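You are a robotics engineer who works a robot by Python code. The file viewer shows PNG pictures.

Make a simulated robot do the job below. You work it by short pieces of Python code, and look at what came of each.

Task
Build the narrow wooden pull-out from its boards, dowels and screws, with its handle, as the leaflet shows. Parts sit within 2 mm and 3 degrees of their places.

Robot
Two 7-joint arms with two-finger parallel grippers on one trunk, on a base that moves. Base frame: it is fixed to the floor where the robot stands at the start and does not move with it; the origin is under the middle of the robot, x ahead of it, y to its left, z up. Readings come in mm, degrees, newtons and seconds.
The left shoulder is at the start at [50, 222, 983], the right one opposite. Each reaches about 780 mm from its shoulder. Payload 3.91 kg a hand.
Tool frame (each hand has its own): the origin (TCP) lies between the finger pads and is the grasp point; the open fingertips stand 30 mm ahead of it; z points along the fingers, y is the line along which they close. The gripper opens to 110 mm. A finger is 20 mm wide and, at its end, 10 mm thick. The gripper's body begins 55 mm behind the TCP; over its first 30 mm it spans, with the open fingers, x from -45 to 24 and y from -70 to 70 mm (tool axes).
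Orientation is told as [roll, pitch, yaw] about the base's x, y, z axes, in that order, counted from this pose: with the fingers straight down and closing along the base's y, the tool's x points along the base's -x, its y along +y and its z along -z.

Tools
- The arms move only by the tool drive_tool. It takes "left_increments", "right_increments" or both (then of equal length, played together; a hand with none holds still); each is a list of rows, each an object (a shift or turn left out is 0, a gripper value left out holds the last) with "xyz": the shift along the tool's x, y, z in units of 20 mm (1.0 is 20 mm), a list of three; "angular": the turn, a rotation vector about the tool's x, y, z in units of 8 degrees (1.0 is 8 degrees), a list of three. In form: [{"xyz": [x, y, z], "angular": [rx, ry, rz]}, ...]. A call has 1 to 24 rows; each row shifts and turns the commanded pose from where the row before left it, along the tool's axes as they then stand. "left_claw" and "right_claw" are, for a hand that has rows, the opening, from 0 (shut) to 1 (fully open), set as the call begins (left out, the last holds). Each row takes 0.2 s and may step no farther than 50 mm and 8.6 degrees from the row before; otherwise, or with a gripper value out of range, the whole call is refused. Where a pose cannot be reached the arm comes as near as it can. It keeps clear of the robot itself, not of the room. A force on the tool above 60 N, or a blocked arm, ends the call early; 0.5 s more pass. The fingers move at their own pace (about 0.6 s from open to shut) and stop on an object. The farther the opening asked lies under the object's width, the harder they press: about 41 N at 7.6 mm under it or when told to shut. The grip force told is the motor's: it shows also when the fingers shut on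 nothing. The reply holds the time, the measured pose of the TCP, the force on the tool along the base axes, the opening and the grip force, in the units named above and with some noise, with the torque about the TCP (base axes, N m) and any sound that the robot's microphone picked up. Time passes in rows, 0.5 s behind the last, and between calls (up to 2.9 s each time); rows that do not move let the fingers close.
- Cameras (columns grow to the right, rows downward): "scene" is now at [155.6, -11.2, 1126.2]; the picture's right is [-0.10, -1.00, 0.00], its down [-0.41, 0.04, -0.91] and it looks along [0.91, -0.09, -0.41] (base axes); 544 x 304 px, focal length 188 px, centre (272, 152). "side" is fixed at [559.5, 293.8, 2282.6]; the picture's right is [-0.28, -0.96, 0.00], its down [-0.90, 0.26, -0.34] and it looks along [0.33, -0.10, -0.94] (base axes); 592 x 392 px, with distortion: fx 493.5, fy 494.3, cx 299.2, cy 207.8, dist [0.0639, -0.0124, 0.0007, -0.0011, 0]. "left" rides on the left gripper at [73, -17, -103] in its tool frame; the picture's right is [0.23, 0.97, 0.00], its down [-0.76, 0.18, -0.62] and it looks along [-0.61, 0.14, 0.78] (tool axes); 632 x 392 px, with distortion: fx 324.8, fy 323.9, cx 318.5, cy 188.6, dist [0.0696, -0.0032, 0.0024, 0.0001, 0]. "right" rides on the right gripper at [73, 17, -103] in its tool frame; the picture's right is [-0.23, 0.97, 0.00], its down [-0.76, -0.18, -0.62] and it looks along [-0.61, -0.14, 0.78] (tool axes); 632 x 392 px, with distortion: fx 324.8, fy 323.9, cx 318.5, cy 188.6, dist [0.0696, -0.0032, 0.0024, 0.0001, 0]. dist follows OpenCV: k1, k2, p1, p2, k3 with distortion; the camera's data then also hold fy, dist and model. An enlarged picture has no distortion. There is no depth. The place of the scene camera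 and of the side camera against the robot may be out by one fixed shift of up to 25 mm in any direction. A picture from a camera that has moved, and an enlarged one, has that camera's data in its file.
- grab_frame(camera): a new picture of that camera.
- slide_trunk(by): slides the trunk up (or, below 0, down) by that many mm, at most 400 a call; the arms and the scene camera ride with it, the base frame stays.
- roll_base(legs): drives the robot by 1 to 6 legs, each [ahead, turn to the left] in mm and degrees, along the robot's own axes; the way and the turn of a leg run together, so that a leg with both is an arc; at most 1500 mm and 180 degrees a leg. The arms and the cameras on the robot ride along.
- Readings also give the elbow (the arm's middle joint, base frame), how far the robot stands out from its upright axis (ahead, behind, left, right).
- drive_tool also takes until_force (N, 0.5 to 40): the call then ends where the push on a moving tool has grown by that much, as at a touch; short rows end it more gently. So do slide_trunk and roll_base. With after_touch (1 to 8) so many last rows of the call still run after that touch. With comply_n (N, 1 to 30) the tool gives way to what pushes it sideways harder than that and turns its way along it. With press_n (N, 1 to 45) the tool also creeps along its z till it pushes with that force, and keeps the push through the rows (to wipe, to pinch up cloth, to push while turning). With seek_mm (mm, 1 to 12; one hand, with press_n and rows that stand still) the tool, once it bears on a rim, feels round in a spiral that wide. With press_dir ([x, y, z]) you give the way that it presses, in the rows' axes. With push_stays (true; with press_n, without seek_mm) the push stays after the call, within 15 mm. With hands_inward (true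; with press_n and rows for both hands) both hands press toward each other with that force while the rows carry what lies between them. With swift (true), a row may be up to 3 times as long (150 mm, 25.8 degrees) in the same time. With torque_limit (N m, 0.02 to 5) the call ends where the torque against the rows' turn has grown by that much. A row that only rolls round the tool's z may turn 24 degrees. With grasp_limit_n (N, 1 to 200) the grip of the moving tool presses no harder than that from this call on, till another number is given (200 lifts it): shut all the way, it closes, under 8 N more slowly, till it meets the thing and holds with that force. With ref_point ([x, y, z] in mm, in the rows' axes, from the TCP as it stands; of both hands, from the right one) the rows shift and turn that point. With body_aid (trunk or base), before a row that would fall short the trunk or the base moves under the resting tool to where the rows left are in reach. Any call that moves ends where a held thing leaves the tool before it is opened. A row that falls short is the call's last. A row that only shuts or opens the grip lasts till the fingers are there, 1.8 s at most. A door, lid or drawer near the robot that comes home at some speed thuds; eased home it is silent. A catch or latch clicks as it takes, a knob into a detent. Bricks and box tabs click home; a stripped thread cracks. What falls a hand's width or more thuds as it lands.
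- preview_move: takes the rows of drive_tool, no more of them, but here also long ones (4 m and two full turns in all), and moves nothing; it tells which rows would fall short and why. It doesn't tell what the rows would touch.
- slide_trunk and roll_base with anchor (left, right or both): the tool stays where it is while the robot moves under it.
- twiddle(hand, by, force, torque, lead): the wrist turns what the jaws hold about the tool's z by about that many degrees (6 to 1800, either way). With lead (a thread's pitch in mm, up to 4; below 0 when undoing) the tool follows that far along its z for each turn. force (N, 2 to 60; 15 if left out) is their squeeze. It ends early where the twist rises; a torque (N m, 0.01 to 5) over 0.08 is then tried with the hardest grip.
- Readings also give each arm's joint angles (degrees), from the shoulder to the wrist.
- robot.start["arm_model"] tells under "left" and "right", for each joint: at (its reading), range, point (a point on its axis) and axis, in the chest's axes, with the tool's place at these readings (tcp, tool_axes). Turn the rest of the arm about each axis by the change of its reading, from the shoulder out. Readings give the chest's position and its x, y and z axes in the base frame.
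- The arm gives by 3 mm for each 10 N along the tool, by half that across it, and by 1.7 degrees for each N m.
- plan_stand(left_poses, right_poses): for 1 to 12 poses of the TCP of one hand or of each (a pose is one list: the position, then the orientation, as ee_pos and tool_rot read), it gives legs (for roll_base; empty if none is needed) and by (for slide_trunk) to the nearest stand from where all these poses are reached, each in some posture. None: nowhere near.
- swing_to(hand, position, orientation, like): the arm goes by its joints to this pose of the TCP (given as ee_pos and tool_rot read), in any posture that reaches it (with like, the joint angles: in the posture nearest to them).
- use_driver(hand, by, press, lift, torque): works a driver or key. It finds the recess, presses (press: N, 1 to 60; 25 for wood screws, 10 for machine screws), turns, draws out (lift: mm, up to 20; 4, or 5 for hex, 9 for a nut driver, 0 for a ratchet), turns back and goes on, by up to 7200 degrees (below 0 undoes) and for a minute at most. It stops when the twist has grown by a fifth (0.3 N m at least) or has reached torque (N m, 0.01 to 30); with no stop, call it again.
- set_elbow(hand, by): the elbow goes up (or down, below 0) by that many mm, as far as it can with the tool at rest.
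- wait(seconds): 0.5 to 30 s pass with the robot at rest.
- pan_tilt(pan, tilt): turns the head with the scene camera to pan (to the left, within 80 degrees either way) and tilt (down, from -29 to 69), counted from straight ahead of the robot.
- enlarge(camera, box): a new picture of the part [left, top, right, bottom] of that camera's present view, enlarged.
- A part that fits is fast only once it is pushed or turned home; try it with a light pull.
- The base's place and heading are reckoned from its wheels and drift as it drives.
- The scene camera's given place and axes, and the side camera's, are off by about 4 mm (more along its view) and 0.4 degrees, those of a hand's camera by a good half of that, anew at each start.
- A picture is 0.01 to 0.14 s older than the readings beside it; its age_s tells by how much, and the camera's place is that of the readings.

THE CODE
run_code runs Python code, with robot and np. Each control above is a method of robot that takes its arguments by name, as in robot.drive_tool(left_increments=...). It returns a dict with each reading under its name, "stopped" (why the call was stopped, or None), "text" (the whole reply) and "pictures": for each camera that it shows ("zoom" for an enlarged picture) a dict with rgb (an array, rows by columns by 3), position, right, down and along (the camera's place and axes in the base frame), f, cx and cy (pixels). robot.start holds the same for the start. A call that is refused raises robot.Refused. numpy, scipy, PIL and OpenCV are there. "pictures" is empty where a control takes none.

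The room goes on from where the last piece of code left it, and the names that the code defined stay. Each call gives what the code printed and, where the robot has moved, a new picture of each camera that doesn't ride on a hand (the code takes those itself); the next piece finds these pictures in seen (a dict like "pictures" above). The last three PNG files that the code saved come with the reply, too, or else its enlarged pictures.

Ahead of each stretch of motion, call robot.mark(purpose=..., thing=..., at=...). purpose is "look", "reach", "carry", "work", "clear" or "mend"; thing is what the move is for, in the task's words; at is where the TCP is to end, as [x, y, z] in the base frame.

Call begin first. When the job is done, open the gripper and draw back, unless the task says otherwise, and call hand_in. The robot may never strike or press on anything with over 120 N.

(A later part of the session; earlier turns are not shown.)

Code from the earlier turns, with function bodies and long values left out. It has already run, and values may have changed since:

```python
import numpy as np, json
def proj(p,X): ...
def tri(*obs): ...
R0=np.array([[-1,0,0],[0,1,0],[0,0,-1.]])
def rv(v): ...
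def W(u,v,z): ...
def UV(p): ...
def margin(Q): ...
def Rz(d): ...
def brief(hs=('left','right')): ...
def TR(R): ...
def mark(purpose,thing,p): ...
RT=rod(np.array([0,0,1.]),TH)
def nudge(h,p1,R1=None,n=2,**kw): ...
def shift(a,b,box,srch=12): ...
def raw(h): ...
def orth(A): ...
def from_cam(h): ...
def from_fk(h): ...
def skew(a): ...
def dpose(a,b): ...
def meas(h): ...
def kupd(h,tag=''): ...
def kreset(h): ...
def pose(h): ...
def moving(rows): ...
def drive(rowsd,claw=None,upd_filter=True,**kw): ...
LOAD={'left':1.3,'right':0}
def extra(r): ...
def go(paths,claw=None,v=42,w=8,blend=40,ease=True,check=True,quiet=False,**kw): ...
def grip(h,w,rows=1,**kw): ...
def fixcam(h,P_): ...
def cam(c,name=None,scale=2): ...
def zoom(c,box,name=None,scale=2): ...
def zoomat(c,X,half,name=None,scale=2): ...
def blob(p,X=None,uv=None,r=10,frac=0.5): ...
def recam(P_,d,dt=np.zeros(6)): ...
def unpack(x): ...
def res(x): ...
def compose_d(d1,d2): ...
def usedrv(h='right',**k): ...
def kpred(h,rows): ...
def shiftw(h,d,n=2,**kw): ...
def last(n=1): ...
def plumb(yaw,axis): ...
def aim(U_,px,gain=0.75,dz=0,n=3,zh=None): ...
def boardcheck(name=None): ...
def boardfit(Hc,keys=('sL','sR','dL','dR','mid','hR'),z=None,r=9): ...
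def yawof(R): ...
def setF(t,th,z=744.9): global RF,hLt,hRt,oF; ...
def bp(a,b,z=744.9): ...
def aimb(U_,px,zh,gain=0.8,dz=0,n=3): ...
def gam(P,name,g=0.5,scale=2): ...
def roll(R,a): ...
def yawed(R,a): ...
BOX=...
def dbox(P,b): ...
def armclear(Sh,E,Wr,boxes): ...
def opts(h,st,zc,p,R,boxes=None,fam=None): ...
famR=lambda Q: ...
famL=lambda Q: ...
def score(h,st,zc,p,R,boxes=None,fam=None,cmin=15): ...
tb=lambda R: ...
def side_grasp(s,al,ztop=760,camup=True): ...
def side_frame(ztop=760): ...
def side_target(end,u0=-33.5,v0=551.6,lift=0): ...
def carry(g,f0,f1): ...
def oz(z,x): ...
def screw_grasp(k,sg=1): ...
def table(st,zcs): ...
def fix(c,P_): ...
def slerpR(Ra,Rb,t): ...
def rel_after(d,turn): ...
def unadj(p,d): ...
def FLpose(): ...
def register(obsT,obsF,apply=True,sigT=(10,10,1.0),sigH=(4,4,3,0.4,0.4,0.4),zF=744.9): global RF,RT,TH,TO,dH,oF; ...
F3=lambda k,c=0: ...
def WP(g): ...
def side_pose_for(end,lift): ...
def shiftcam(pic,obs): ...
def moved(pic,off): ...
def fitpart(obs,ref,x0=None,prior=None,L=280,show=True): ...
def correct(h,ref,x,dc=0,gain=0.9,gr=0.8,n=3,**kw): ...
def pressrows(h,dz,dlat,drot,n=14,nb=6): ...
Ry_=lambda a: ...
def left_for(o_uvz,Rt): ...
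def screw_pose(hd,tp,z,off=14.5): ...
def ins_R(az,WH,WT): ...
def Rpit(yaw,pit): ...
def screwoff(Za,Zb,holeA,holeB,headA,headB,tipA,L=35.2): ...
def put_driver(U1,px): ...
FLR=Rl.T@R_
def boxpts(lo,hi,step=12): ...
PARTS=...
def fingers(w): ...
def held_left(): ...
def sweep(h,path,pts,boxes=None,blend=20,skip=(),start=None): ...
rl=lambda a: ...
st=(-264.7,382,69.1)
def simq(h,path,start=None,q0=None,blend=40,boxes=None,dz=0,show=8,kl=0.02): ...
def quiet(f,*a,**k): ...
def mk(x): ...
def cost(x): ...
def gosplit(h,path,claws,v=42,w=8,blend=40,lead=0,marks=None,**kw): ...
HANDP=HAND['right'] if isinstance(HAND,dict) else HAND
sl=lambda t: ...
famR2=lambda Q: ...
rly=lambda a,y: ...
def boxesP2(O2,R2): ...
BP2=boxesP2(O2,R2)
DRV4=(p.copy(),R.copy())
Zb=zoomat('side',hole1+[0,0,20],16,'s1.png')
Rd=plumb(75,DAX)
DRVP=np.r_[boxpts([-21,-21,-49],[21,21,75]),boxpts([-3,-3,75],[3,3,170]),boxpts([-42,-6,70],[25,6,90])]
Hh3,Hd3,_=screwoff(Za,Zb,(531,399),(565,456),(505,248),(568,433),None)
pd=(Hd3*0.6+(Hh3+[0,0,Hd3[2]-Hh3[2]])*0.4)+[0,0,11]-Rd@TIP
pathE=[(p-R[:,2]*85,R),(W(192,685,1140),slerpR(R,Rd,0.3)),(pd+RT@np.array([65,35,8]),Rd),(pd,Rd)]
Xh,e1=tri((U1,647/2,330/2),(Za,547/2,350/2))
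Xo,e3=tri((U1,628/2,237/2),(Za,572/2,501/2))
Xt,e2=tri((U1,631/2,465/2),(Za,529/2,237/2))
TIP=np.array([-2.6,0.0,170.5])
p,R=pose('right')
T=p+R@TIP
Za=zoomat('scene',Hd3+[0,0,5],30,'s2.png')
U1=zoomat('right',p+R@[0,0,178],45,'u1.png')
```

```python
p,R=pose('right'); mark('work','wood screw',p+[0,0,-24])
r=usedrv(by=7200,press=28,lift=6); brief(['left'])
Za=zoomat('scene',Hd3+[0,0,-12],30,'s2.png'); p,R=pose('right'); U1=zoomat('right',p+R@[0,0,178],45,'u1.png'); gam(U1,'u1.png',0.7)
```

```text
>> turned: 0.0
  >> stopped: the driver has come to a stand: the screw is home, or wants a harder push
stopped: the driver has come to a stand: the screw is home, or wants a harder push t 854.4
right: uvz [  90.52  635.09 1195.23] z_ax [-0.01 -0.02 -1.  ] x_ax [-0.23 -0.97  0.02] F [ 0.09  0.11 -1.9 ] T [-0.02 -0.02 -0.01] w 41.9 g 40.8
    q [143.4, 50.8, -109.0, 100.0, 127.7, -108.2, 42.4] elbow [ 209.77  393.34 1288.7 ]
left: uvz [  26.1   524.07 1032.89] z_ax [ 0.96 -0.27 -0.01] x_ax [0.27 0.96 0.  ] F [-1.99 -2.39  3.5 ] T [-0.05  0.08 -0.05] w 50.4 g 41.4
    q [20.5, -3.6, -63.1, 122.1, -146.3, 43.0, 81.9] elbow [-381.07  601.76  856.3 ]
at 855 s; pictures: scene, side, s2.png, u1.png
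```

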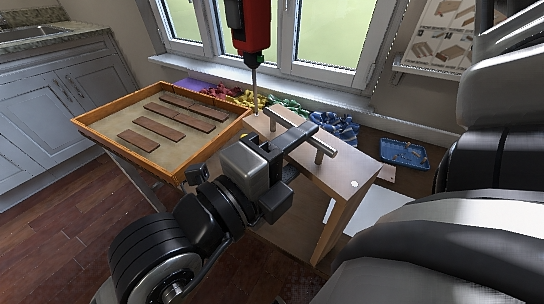

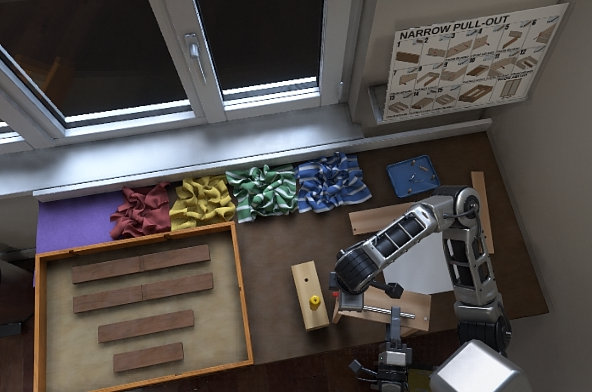

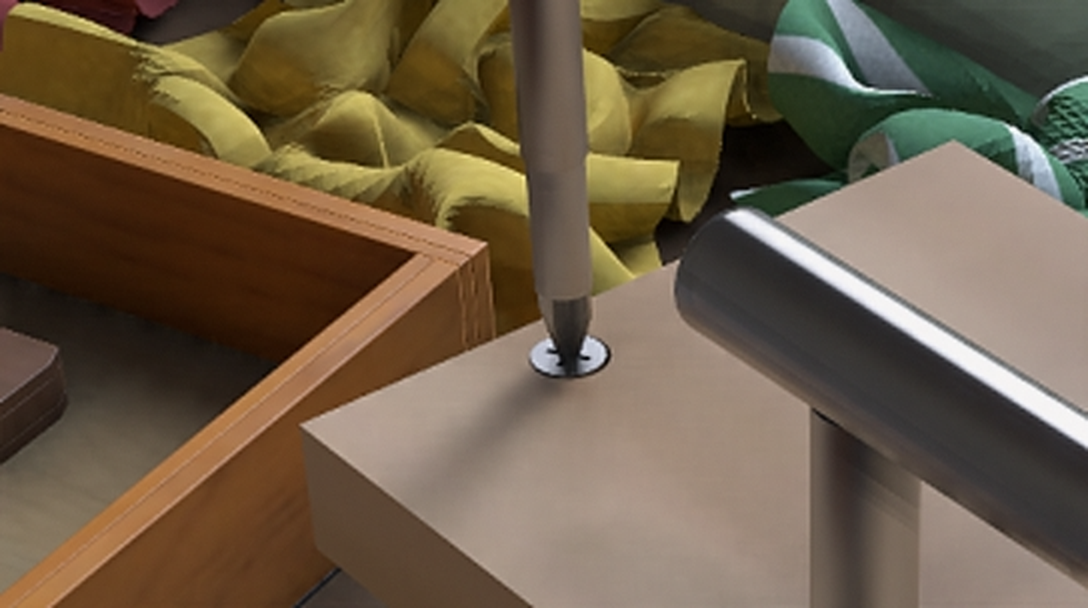

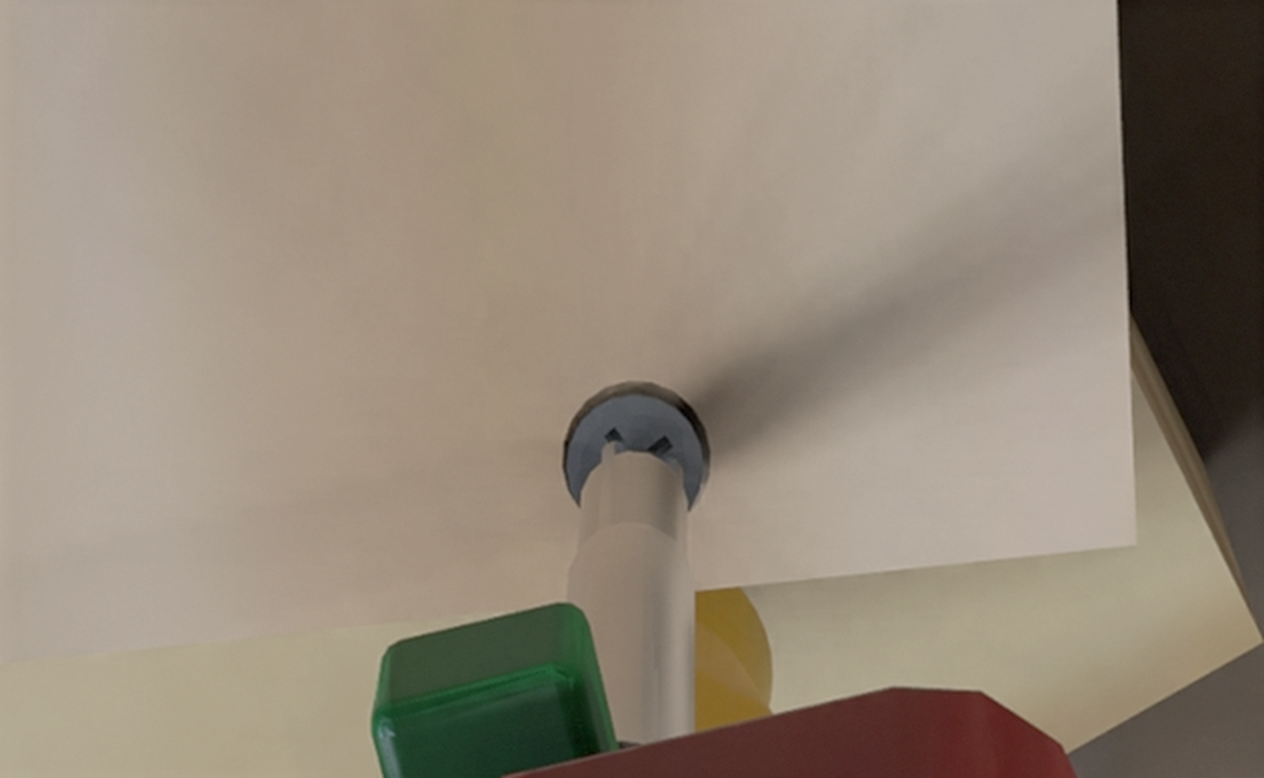

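```python
Z1=zoomat('scene',Hh3,10,'s2.png'); XL=W(18.2,444,1024.9); Z2=zoomat('scene',XL,12,'s1.png'); U2=zoomat('right',XL,18,'u1.png'); gam(U2,'u1.png',0.7)
```

```text
at 858 s; pictures: s2.png, s1.png, u1.png
```

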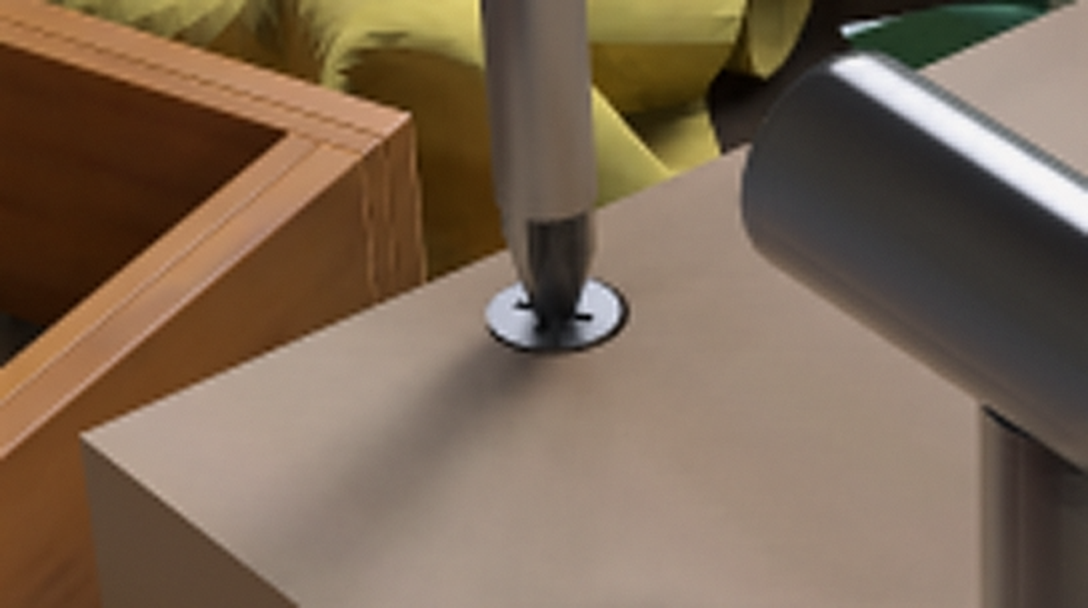

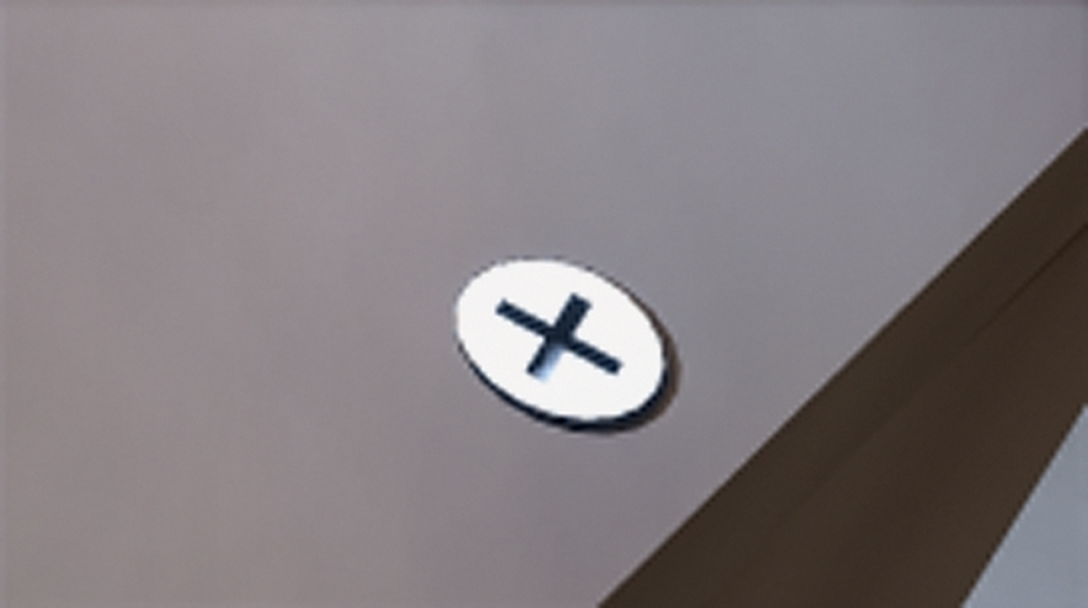

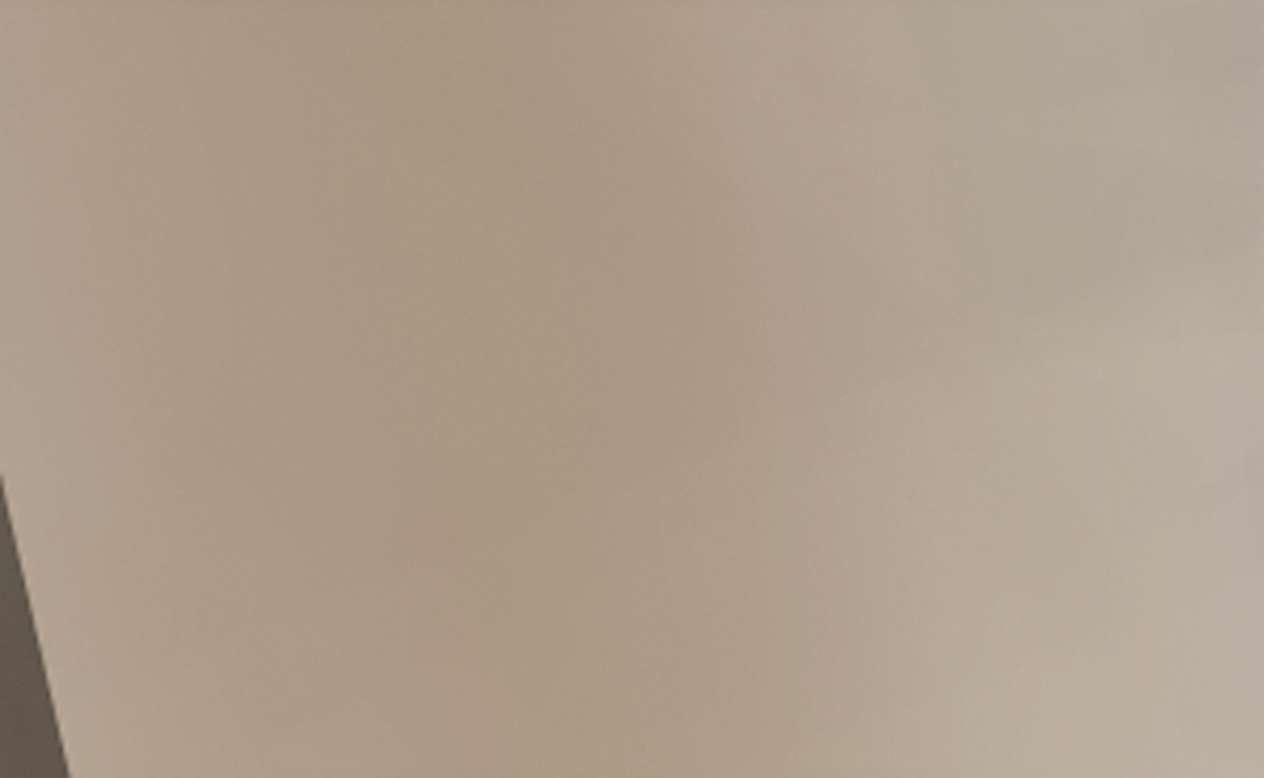

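```python
Z1=zoom('side',[383,42,483,108],'s1.png'); Z2=zoom('side',[455,36,555,102],'s2.png'); Z3=zoom('side',[380,66,470,126],'s3.png')
```

```text
at 860 s; pictures: s1.png, s2.png, s3.png
```

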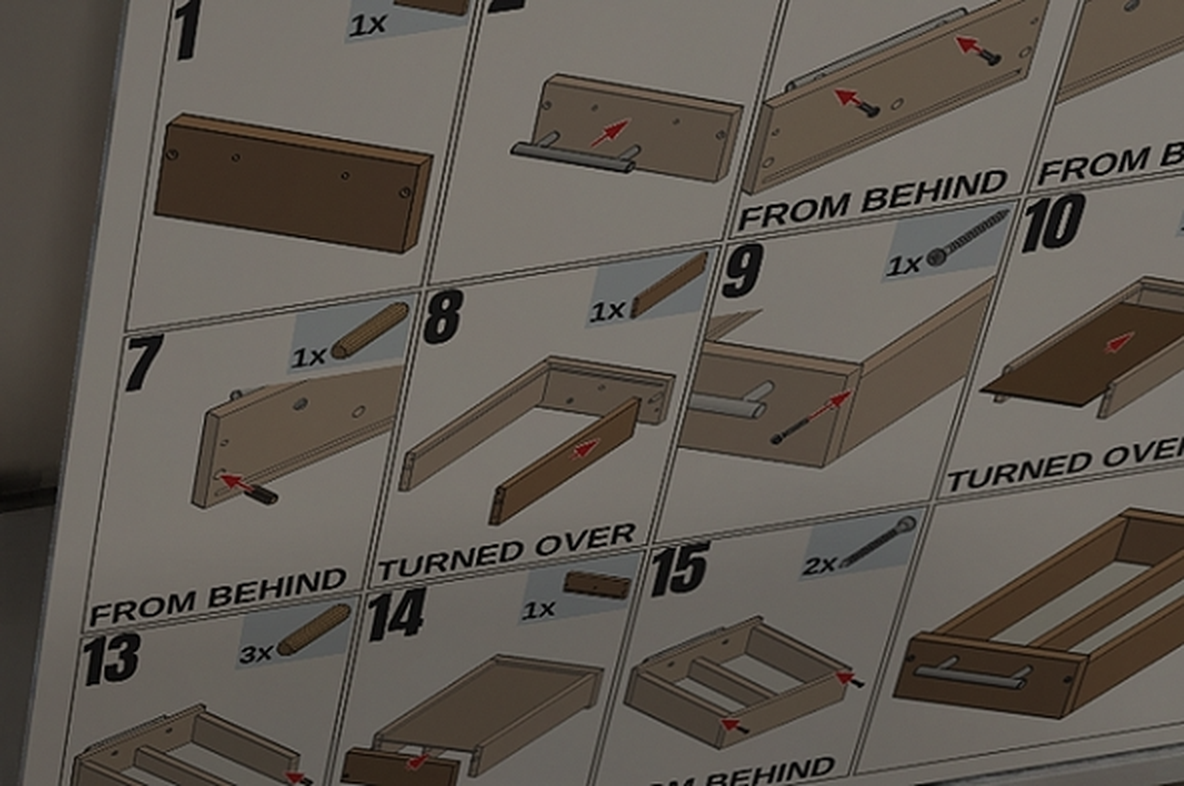

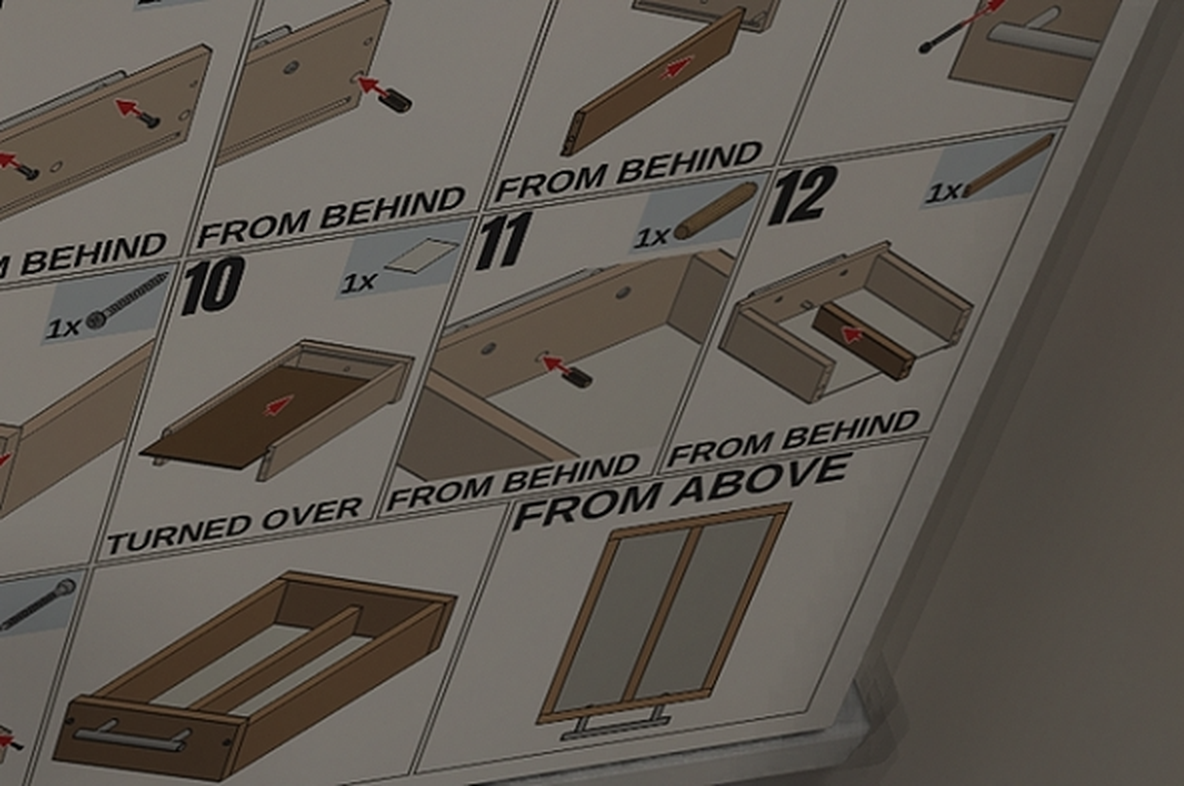

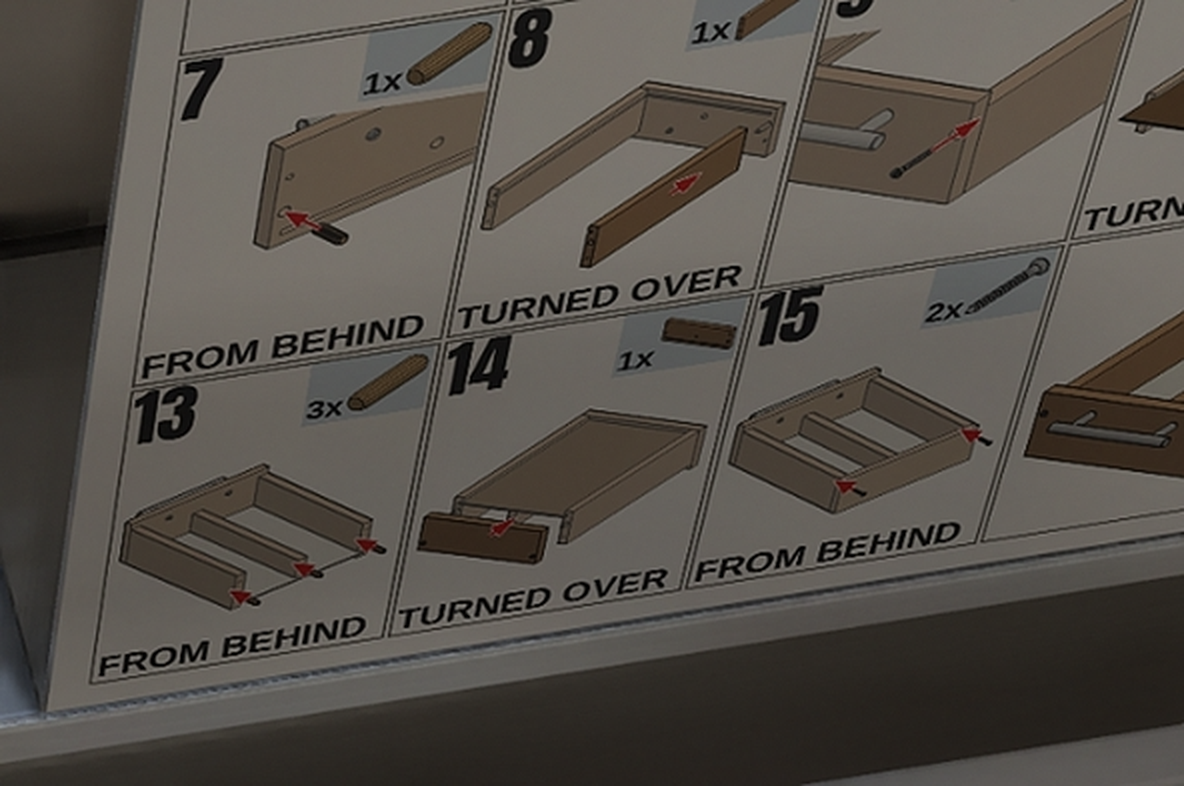

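```python
BB={k:BOX[k] for k in ('table','wall','shelf','block','yellow','red','door')}
def pinch(u,v,phi,camout=True,z=731.4,pit=0):
    d=np.array([np.cos(np.radians(phi)),np.sin(np.radians(phi)),0]); n=np.array([-d[1],d[0],0])
    zz=d*np.cos(np.radians(pit))+np.array([0,0,-np.sin(np.radians(pit))])
    return np.array([u,v,z]),oz(zz,n if camout else -n)
def sc(h,st_,zc,P,boxes=BB,fam=None,cmin=5):
    m,q,n=score(h,st_,zc,P[0],P[1],boxes,fam,cmin); return '%3d %s %d'%(m,None if q is None else q.round().astype(int).tolist(),n)
for zc in (1122,1040):
  for phi in (90,75,60,45):
    for v_ in (180,290):
        print(zc,phi,v_,sc('right',st,zc,pinch(-58,v_,phi)))
print()
BI=dict(BB); BI['piece']=([-36,592,730],[52,813,1025])
for zc in (1122,1160):
  for lean in (0,15,30,45):
    for cs in (1,-1):
      d=np.array([0,np.sin(np.radians(lean)),-np.cos(np.radians(lean))]); Rr=oz(d,[0,-cs,0])
      print(zc,lean,cs,'top',sc('right',st,zc,(np.array([41,627,1315.]),Rr),BI),' home',sc('right',st,zc,(np.array([41,627,1025.]),Rr),BI))
```

```text
1122 90 180 -99 None 0
1122 90 290  17 [-48, 47, -64, 83, -137, -93, -126] 22
1122 75 180 -99 None 0
1122 75 290  15 [-49, 41, -64, 83, -129, -100, -129] 32
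1122 60 180 -99 None 0
1122 60 290  11 [-55, 32, -55, 83, -126, -102, -128] 12
1122 45 180   1 [-64, 18, -42, 64, -125, -114, -109] 0
1122 45 290 -99 None 0
1040 90 180 -99 None 0
1040 90 290   5 [104, 130, 142, 103, -150, -85, -125] 2
1040 75 180 -99 None 0
1040 75 290  16 [117, 131, 121, 102, -135, -97, -137] 30
1040 60 180 -99 None 0
1040 60 290   9 [119, 138, 119, 102, -128, -105, -141] 16
1040 45 180 -99 None 0
1040 45 290 -99 None 0

1122 0 1 top   2 [167, 27, -132, 78, 150, -111, 16] 0  home  18 [113, 56, -96, 126, 108, -94, 48] 44
1122 0 -1 top   2 [167, 27, -132, 78, 150, -111, -164] 0  home  18 [113, 56, -96, 126, 108, -94, -132] 44
1122 15 1 top   8 [160, 41, -109, 88, 135, -106, 29] 14  home   8 [74, 58, -50, 136, 90, -105, 52] 48
1122 15 -1 top   8 [160, 41, -109, 88, 135, -106, -151] 14  home   8 [74, 58, -50, 136, 90, -105, -128] 48
1122 30 1 top  16 [-22, 130, 80, 99, 125, -98, 35] 36  home -99 None 0
1122 30 -1 top  16 [-22, 130, 80, 99, 125, -98, -145] 36  home -99 None 0
1122 45 1 top  24 [-22, 122, 84, 111, 117, -88, 39] 54  home -99 None 0
1122 45 -1 top  24 [-22, 122, 84, 111, 117, -88, -141] 54  home -99 None 0
1160 0 1 top   6 [163, 34, -125, 88, 145, -108, 23] 4  home  16 [94, 57, -82, 128, 99, -97, 50] 42
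1160 0 -1 top   6 [163, 34, -125, 88, 145, -108, -157] 4  home  16 [94, 57, -82, 128, 99, -97, -130] 42
1160 15 1 top  11 [-20, 135, 69, 98, 134, -101, 31] 26  home   5 [60, 56, -44, 138, 81, -106, 50] 48
1160 15 -1 top  11 [-20, 135, 69, 98, 134, -101, -149] 26  home   5 [60, 56, -44, 138, 81, -106, -130] 48
1160 30 1 top  20 [-23, 126, 79, 108, 124, -94, 38] 42  home -99 None 0
1160 30 -1 top  20 [-23, 126, 79, 108, 124, -94, -142] 42  home -99 None 0
1160 45 1 top  25 [-31, 118, 92, 119, 112, -88, 44] 50  home -99 None 0
1160 45 -1 top  25 [-31, 118, 92, 119, 112, -88, -136] 50  home -99 None 0
at 860 s; pictures: none, as the robot has not moved
```

```python
p,R=pose('right'); Rg=DRV4[1]; hole_b=W(204.4,702.8,800)
pa=hole_b+[0,0,12]-Rg@TIP
pathB=[(p+[0,0,22],R),(p+RT@np.array([70,40,24]),slerpR(R,Rg,0.4)),(W(198,692,1130),Rg),(pa+[0,0,40],Rg),(pa,Rg)]
sweep('right',pathB[1:],np.r_[HANDP,fingers(42),DRVP],BP2,blend=25,start=pathB[0],skip=('red','redbar'))
mark('carry','red driver',DRV4[0])
r=go({'right':pathB},v=34,blend=25)
p,R=pose('right'); T=p+R@TIP; U1=zoomat('right',p+R@[0,0,182],45,'u1.png'); gam(U1,'u1.png',0.7); print('target',proj(U1,[T[0],T[1],800])*2,UV(T))
Zs=zoomat('side',W(60,545,1025),75,'s1.png')
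```

```text
{'block': (np.float64(12.5), 0.98), 'yellow': (np.float64(44.2), 0.98), 'f0': (np.float64(22.4), 0.0), 'f1': (np.float64(26.7), 0.0), 'f2': (np.float64(53.6), 0.0), 'bar': (np.float64(29.5), 0.0), 'sR': (np.float64(37.4), 0.0)}
right: uvz [205.7  699.6  982.76] z_ax [-0.    0.01 -1.  ] x_ax [ 0.04 -1.   -0.01] F [ 0.09 -1.   -3.2 ] T [ 0.02 -0.01  0.01] w 41.9 g 41.0
    q [118.9, 57.6, -120.8, 94.3, 104.6, -82.8, 8.4] elbow [ 243.11  413.41 1202.2 ]
target [641.47 425.72] [205.25 703.43 812.28]
at 864 s; pictures: scene, side, u1.png, s1.png
```

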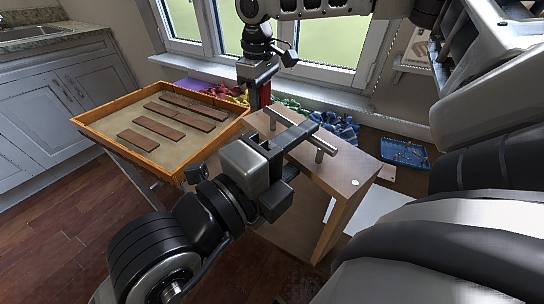

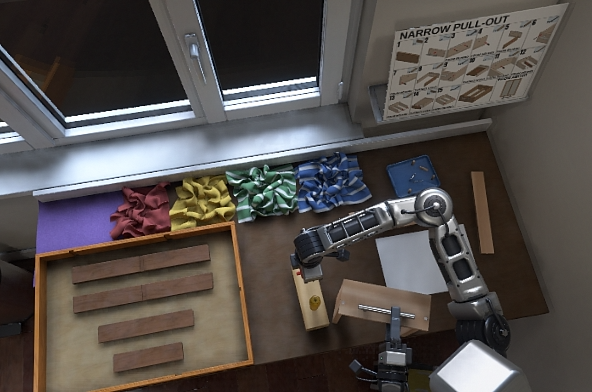

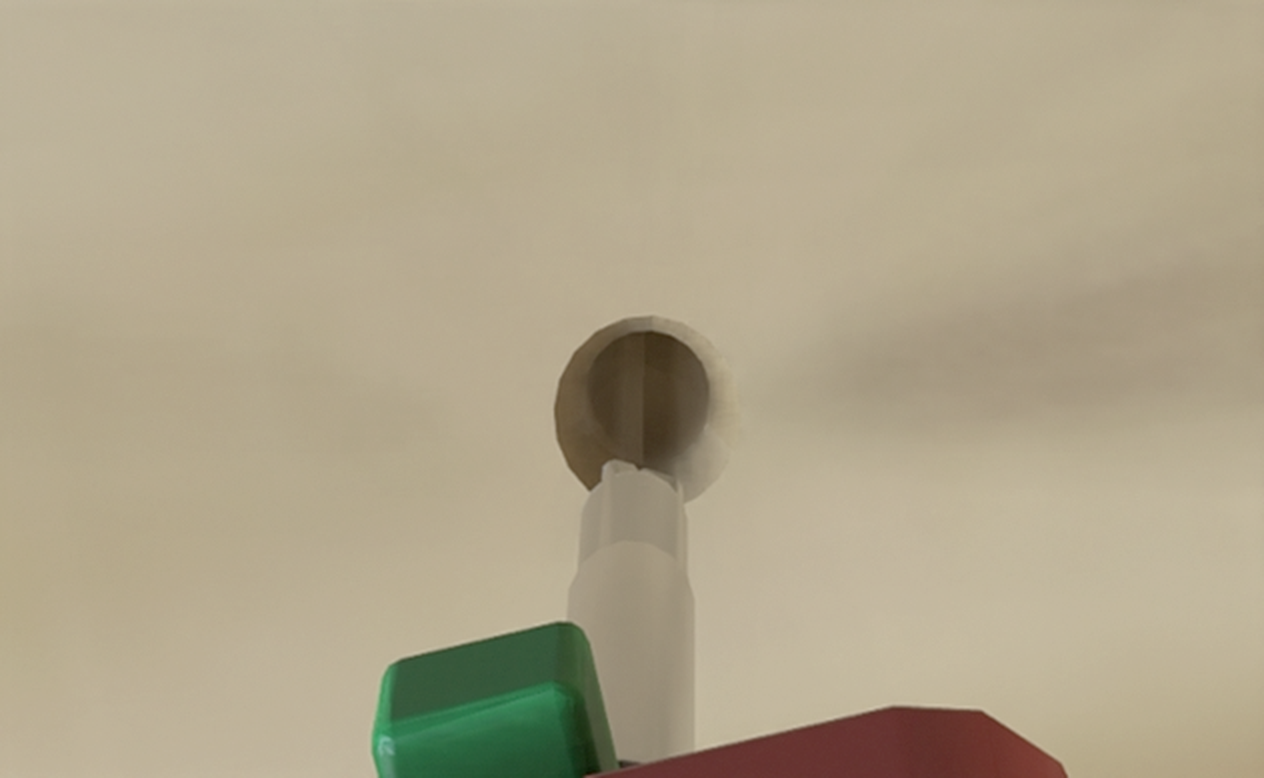

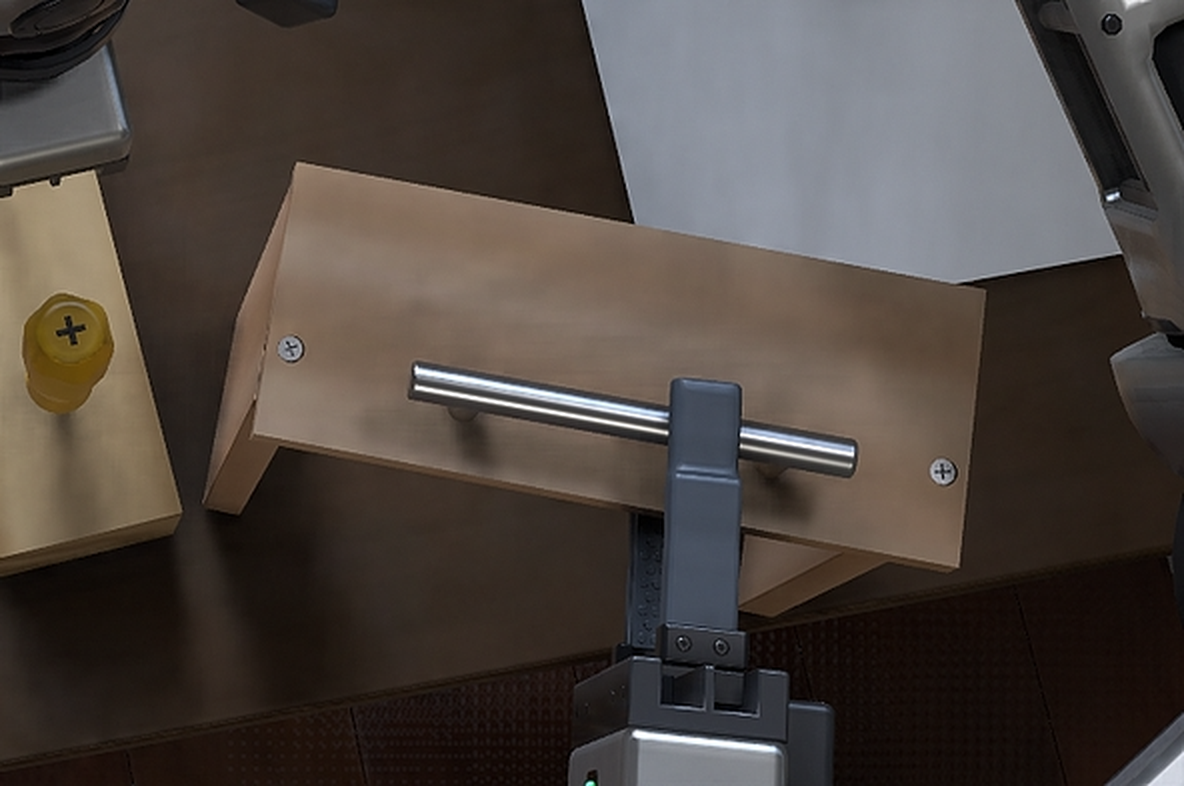

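```python
r=put_driver(U1,(656,398)); print(UV(DRV4[0]))
```

```text
[204.12 702.07 800.  ] [ -1.13  -1.36 -12.28]
STOPPED stopped in row 17 (right hand): the force on the tool changed by as much as was asked; the
right: uvz [205.51 700.29 907.01] z_ax [-0.01  0.   -1.  ] x_ax [ 0.04 -1.   -0.01] F [-0.37  0.77 -2.  ] T [ 0.06 -0.04  0.01] w 41.9 g 41.0
    q [109.4, 57.3, -122.8, 94.3, 100.0, -72.9, 9.1] elbow [ 243.1   422.44 1178.1 ]
[204.31 700.64 906.11]
at 871 s; pictures: scene, side
```

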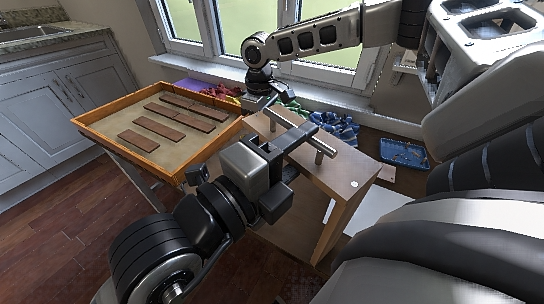

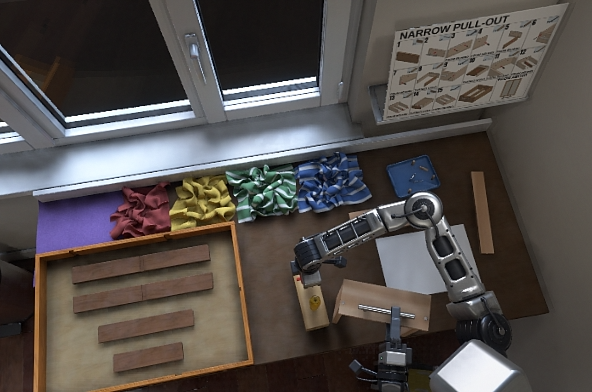

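```python
DRV5=pose('right')
def boxesP1(v0,sheet=True,top=1025):
    B={k:BOX[k] for k in ('table','wall','shelf','block','yellow','red','door','big')}
    B['sL']=([-24,v0+95,745],[52,v0+110,top]); B['sR']=([-24,v0-110,745],[52,v0-95,top]); B['front']=([-36,v0-110,730],[52,v0+110,745])
    if sheet: B['sh']=([38.5,v0-100,745],[42,v0+100,1031])
    B['lhand']=([-260,v0-55,650],[-80,v0+70,790])
    return B
def lean_R(tilt,azi,yaw):
    "hand leaning by tilt, pointing toward azimuth azi (table axes)"
    a=np.radians(azi); return rv(np.array([np.sin(a),-np.cos(a),0])*tilt)@Rz(yaw)@R0
famA=lambda Q:(Q[:,5]<0)
for v0 in (660,702,740):
    B=boxesP1(v0); print('v0',v0,'left',sc('left',st,1122,(np.array([-29.7,v0+22,720]),RT.T@TR(np.eye(3))@FLR.T),{'table':BOX['table']}))
    for lean in (15,20,25):
        d=np.array([0,np.sin(np.radians(lean)),-np.cos(np.radians(lean))]); Rr=oz(d,[0,-1,0])
        print('  sheet',lean,'top',sc('right',st,1122,(np.array([41,v0-75,1322.]),Rr),B,famA),' home',sc('right',st,1122,(np.array([41,v0-75,1028.]),Rr),B,famA))
    for tilt,azi in ((28,0),(35,0),(28,15),(35,20),(45,20)):
        Rr=lean_R(tilt,azi,0); P=np.array([19,v0,765])-Rr@[0,0,22]
        X=np.r_[HANDP,fingers(6)]@Rr.T+P; cl={k:round(dbox(X,B[k]).min()) for k in ('sL','sR','sh','lhand')}
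        print('  dowel',tilt,azi,Rr[:,2].round(2),sc('right',st,1122,(P,Rr),B,famA,-5),cl)
    for vv in (v0-102.5,v0,v0+102.5):
        print('  top',vv,[sc('right',st,1122,(np.array([22,vv,1075.]),lean_R(t_,80,110)),B,famA)[:3] for t_ in (0,10,20,28)])
```

```text
v0 660 left  39 [33, 17, -91, 70, 31, 31, 97] 56
  sheet 15 top   9 [-7, 138, 60, 92, 142, -106, 26] 5  home   0 [62, 58, -32, 143, 94, -113, 55] 0
  sheet 20 top  12 [-6, 135, 62, 96, 140, -103, 28] 9  home -99 None 0
  sheet 25 top  15 [-6, 132, 64, 99, 137, -99, 29] 12  home -99 None 0
  dowel 28 0 [ 0.47  0.   -0.88] -99 None 0 {'sL': 35, 'sR': 35, 'sh': 7, 'lhand': 19}
  dowel 35 0 [ 0.57  0.   -0.82] -99 None 0 {'sL': 35, 'sR': 35, 'sh': 7, 'lhand': 2}
  dowel 28 15 [ 0.45  0.12 -0.88]   2 [1, -2, -28, 119, -32, -112, 83] 0 {'sL': 45, 'sR': 22, 'sh': 7, 'lhand': 16}
  dowel 35 20 [ 0.54  0.2  -0.82]  10 [-4, -3, -30, 119, -40, -105, 83] 3 {'sL': 51, 'sR': 14, 'sh': 6, 'lhand': 0}
  dowel 45 20 [ 0.66  0.24 -0.71]  11 [-4, 2, -38, 117, -48, -103, 91] 3 {'sL': 57, 'sR': 10, 'sh': 6, 'lhand': 0}
  top 557.5 ['  8', '  2', '-99', '-99']
  top 660 [' 28', ' 21', ' 14', '  8']
  top 762.5 [' 29', ' 33', ' 35', ' 29']
v0 702 left  38 [36, 16, -90, 63, 24, 34, 108] 58
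  sheet 15 top   7 [161, 40, -109, 87, 135, -107, 28] 6  home   8 [75, 58, -50, 136, 91, -105, 52] 25
  sheet 20 top  10 [-20, 137, 74, 90, 132, -104, 30] 11  home   4 [63, 55, -37, 139, 85, -110, 52] 0
  sheet 25 top  12 [-21, 134, 77, 94, 129, -102, 32] 14  home   1 [56, 54, -30, 142, 80, -110, 50] 0
  dowel 28 0 [ 0.47  0.   -0.88]   7 [101, 9, -138, 104, 80, -70, 165] 2 {'sL': 35, 'sR': 35, 'sh': 7, 'lhand': 19}
  dowel 35 0 [ 0.57  0.   -0.82]   5 [96, 7, -135, 101, 77, -80, 167] 1 {'sL': 35, 'sR': 35, 'sh': 7, 'lhand': 2}
  dowel 28 15 [ 0.45  0.12 -0.88]   4 [8, -5, -26, 110, -31, -111, 83] 0 {'sL': 45, 'sR': 22, 'sh': 7, 'lhand': 16}
  dowel 35 20 [ 0.54  0.2  -0.82]   9 [4, -4, -30, 111, -37, -105, 86] 3 {'sL': 51, 'sR': 14, 'sh': 6, 'lhand': 0}
  dowel 45 20 [ 0.66  0.24 -0.71]  13 [2, -3, -35, 108, -47, -101, 90] 5 {'sL': 57, 'sR': 10, 'sh': 6, 'lhand': 0}
  top 599.5 [' 16', '  9', '  2', '-99']
  top 702 [' 30', ' 30', ' 22', ' 16']
  top 804.5 [' 28', ' 34', ' 37', ' 39']
v0 740 left  35 [32, 13, -74, 55, -3, 38, 127] 62
  sheet 15 top  10 [160, 34, -115, 80, 136, -103, 23] 6  home  15 [88, 56, -67, 128, 90, -98, 50] 24
  sheet 20 top  12 [156, 38, -107, 84, 130, -102, 27] 10  home  12 [75, 55, -53, 132, 84, -102, 50] 26
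  sheet 25 top  14 [156, 41, -104, 88, 127, -99, 30] 15  home   8 [63, 52, -40, 135, 77, -106, 49] 26
  dowel 28 0 [ 0.47  0.   -0.88]  10 [99, 7, -136, 94, 84, -70, 157] 2 {'sL': 35, 'sR': 35, 'sh': 7, 'lhand': 19}
  dowel 35 0 [ 0.57  0.   -0.82]  10 [97, 3, -136, 92, 82, -76, 160] 2 {'sL': 35, 'sR': 35, 'sh': 7, 'lhand': 2}
  dowel 28 15 [ 0.45  0.12 -0.88]   6 [14, -8, -25, 101, -31, -109, 83] 1 {'sL': 45, 'sR': 22, 'sh': 7, 'lhand': 16}
  dowel 35 20 [ 0.54  0.2  -0.82]  11 [10, -7, -29, 102, -37, -104, 86] 5 {'sL': 51, 'sR': 14, 'sh': 6, 'lhand': 0}
  dowel 45 20 [ 0.66  0.24 -0.71]  13 [10, -4, -36, 100, -44, -101, 92] 5 {'sL': 57, 'sR': 10, 'sh': 6, 'lhand': 0}
  top 637.5 [' 23', ' 16', '  9', '  4']
  top 740 [' 29', ' 34', ' 30', ' 24']
  top 842.5 [' 27', ' 34', ' 38', ' 42']
at 871 s; pictures: none, as the robot has not moved
```

```python
for v0,zc in ((740,1122),(765,1122),(740,1160),(765,1160)):
    B=boxesP1(v0); print('v0',v0,zc,'left',sc('left',st,zc,(np.array([-29.7,v0+22,720]),FLR.T),{'table':BOX['table']}))
    for tilt,azi in ((28,0),(30,-15),(30,15),(33,0)):
        Rr=lean_R(tilt,azi,azi); P=np.array([19,v0,765])-Rr@[0,0,22]
        X=np.r_[HANDP,fingers(6)]@Rr.T+P; cl={k:round(dbox(X,B[k]).min()) for k in ('sL','sR','sh','lhand')}
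        Q,E,c=opts('right',st,zc,P,Rr,{k:B[k] for k in ('sR','sL','sh','table')},famA)
        print('  ',tilt,azi,cl,[(int(q[2]),int(cc),int(margin(q))) for q,cc in zip(Q,c) if cc>-12 and q[2]<-60][::2])
```

```text
v0 740 1122 left  35 [32, 13, -74, 55, -3, 38, 127] 62
   28 0 {'sL': 35, 'sR': 35, 'sh': 7, 'lhand': 19} [(-133, -8, 13), (-139, 2, 7), (-144, 7, 2)]
   30 -15 {'sL': 21, 'sR': 42, 'sh': 4, 'lhand': 14} [(-132, -8, 8), (-138, 6, 8), (-144, 20, 2)]
   30 15 {'sL': 42, 'sR': 21, 'sh': 4, 'lhand': 14} [(-142, -9, 4)]
   33 0 {'sL': 35, 'sR': 35, 'sh': 7, 'lhand': 7} [(-130, -11, 13), (-136, 0, 10), (-142, 5, 4)]
v0 765 1122 left  28 [50, 10, -111, 49, -135, -48, -72] 74
   28 0 {'sL': 35, 'sR': 35, 'sh': 7, 'lhand': 19} [(-132, -11, 14), (-138, -6, 8), (-144, -1, 2)]
   30 -15 {'sL': 21, 'sR': 42, 'sh': 4, 'lhand': 14} [(-128, -11, 13), (-134, -2, 12), (-141, 6, 5)]
   30 15 {'sL': 42, 'sR': 21, 'sh': 4, 'lhand': 14} []
   33 0 {'sL': 35, 'sR': 35, 'sh': 7, 'lhand': 7} [(-135, -9, 11), (-141, -3, 5)]
v0 740 1160 left  18 [20, -4, -29, 39, 122, -56, -39] 74
   28 0 {'sL': 35, 'sR': 35, 'sh': 7, 'lhand': 19} [(-131, -8, 14), (-138, 3, 8), (-143, 9, 3)]
   30 -15 {'sL': 21, 'sR': 42, 'sh': 4, 'lhand': 14} [(-130, -7, 8), (-137, 5, 8), (-143, 19, 3)]
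   30 15 {'sL': 42, 'sR': 21, 'sh': 4, 'lhand': 14} [(-142, -8, 4)]
   33 0 {'sL': 35, 'sR': 35, 'sh': 7, 'lhand': 7} [(-128, -11, 13), (-135, 0, 11), (-141, 6, 5), (-146, 12, 0)]
v0 765 1160 left   7 [26, -15, 13, 28, 82, -69, -40] 77
   28 0 {'sL': 35, 'sR': 35, 'sh': 7, 'lhand': 19} [(-130, -11, 16), (-137, -6, 9), (-143, 0, 3)]
   30 -15 {'sL': 21, 'sR': 42, 'sh': 4, 'lhand': 14} [(-126, -11, 13), (-133, -1, 13), (-139, 6, 7), (-146, 14, 0)]
   30 15 {'sL': 42, 'sR': 21, 'sh': 4, 'lhand': 14} [(-146, -10, 0)]
   33 0 {'sL': 35, 'sR': 35, 'sh': 7, 'lhand': 7} [(-134, -9, 12), (-140, -3, 6), (-146, 3, 0)]
at 871 s; pictures: none, as the robot has not moved
```

```python
def P3pose(yw,vd,gap=4):
    Ry_=Rz(yw); o=np.zeros(3); X=(PARTS['bar']@Ry_.T); u0=-gap-X[:,0].max(); d=Ry_@np.array([54.35,0,0]); return np.array([u0,vd-d[1],744.9]),Ry_
def armpts_clear(h,st_,zc,P,parts,fam=famA):
    "elbow options with the clearance of the arm to oriented boxes: parts = (origin,R,[(lo,hi)])"
    Q,E,c=opts(h,st_,zc,P[0],P[1],{k:BOX[k] for k in ('table','wall','shelf','block','yellow','red','door','big')},fam)
    if not len(Q): return Q,E,c
    o,Rp,bx=parts; Sh=Rz(st_[2])@np.array([50,222.2*(1 if h=='left' else -1),0])+np.array([st_[0],st_[1],zc]); Wr=P[0]-190*P[1][:,2]
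    c2=armclear((Sh-o)@Rp,(E-o)@Rp,(Wr-o)@Rp,dict(enumerate(bx))); return Q,E,np.minimum(c,c2)
PB=[([12,95,0],[87,110,280]),([12,-110,0],[87,-95,280]),([74,-100,0],[78,100,286]),([0,-110,-15],[87,110,0])]
for yw,vd in ((25,700),(35,700),(45,690),(35,660),(45,650)):
    O3,R3=P3pose(yw,vd); Lp=left_for(O3,R3); fr=PARTS['front']@R3.T+O3
    print(yw,vd,O3.round(),'dowel',(O3+R3@[54.35,0,0]).round(),'block',round(dbox(fr,BOX['block']).min()),'left',sc('left',st,1122,(UV(Lp[0]),RT.T@Lp[1]),{'table':BOX['table']}))
    for tilt,azi in ((28,0),(28,-12)):
        Rr=R3@lean_R(tilt,azi,azi); P=O3+R3@[54.35,0,20]-Rr@[0,0,22]
        Q,E,c=armpts_clear('right',st,1122,(P,Rr),(O3,R3,PB))
        print('  ',tilt,azi,[(q.round().astype(int).tolist(),int(cc),int(margin(q))) for q,cc in zip(Q,c) if cc>0 and q[2]<-60][::3])
    for lean in (15,22):
        d=np.array([0,np.sin(np.radians(lean)),-np.cos(np.radians(lean))]); Rr=R3@oz(d,[0,-1,0])
        print('   sheet',lean,'top',sc('right',st,1122,(O3+R3@[76,-75,578],Rr),BB,famA),' home',sc('right',st,1122,(O3+R3@[76,-75,283],Rr),BB,famA))
```

```text
25 700 [-57. 677. 745.] dowel [ -8. 700. 745.] block 16 left  43 [24, 20, -88, 81, 77, 37, 47] 50
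   28 0 [([101, 8, -139, 113, 66, -67, 157], 2, 8), ([108, 0, -146, 113, 71, -58, 161], 18, 1)]
   28 -12 [([99, 8, -135, 108, 72, -72, 161], 2, 10), ([105, 1, -143, 108, 78, -63, 164], 21, 4)]
   sheet 15 top   9 [160, 39, -113, 82, 140, -106, 0] 7  home  13 [74, 59, -51, 130, 94, -101, 23] 25
   sheet 22 top  12 [154, 45, -102, 86, 135, -103, 5] 16  home  10 [56, 56, -30, 134, 88, -104, 21] 26
35 700 [-65. 669. 745.] dowel [-21. 700. 745.] block 14 left  42 [21, 19, -89, 83, 88, 47, 34] 46
   28 0 [([104, 5, -141, 116, 62, -63, 155], 3, 5)]
   28 -12 [([99, 7, -135, 112, 67, -71, 158], 7, 11), ([106, 0, -143, 112, 72, -62, 162], 23, 4)]
   sheet 15 top   9 [160, 37, -117, 79, 144, -104, -12] 7  home  16 [81, 60, -60, 127, 97, -96, 11] 25
   sheet 22 top  13 [155, 43, -107, 83, 140, -101, -7] 16  home  13 [61, 57, -37, 130, 92, -99, 10] 26
45 690 [-71. 652. 745.] dowel [-33. 690. 745.] block 15 left  38 [16, 16, -90, 83, 93, 58, 25] 34
   28 0 [([27, 24, -63, 120, 8, -109, 87], 3, 6), ([108, -1, -147, 120, 56, -57, 158], 15, 0)]
   28 -12 [([99, 7, -136, 117, 61, -71, 156], 5, 10), ([106, -1, -143, 117, 65, -61, 161], 24, 3)]
   sheet 15 top   9 [159, 36, -116, 78, 146, -105, -22] 7  home  18 [81, 59, -60, 126, 99, -96, 1] 25
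   sheet 22 top  12 [154, 42, -107, 81, 143, -102, -17] 16  home  16 [66, 60, -44, 128, 97, -95, -1] 27
35 660 [-65. 629. 745.] dowel [-21. 660. 745.] block 36 left  40 [18, 18, -92, 85, 89, 50, 29] 36
   28 0 [([102, 7, -141, 124, 56, -69, 161], 5, 6)]
   28 -12 [([102, 5, -139, 120, 65, -70, 167], 6, 4), ([108, -3, -146, 120, 69, -60, 172], 22, 0)]
   sheet 15 top   8 [-15, 138, 63, 86, 146, -106, -9] 7  home   9 [66, 61, -40, 135, 98, -103, 14] 24
   sheet 22 top  13 [-15, 133, 66, 89, 145, -101, -7] 15  home   6 [48, 56, -20, 137, 94, -107, 12] 26
45 650 [-71. 612. 745.] dowel [-33. 650. 745.] block 42 left -99 None 0
   28 0 [([20, 27, -62, 128, 3, -111, 87], 1, 3), ([106, 1, -146, 128, 51, -64, 164], 15, 0)]
   28 -12 [([99, 7, -138, 124, 57, -73, 164], 0, 8), ([106, -1, -144, 124, 61, -64, 170], 17, 2)]
   sheet 15 top   8 [-16, 139, 63, 85, 148, -106, -19] 8  home  10 [67, 61, -41, 133, 100, -103, 4] 24
   sheet 22 top  12 [-17, 134, 67, 88, 147, -102, -17] 14  home   8 [52, 59, -25, 135, 98, -103, 2] 26
at 871 s; pictures: none, as the robot has not moved
```

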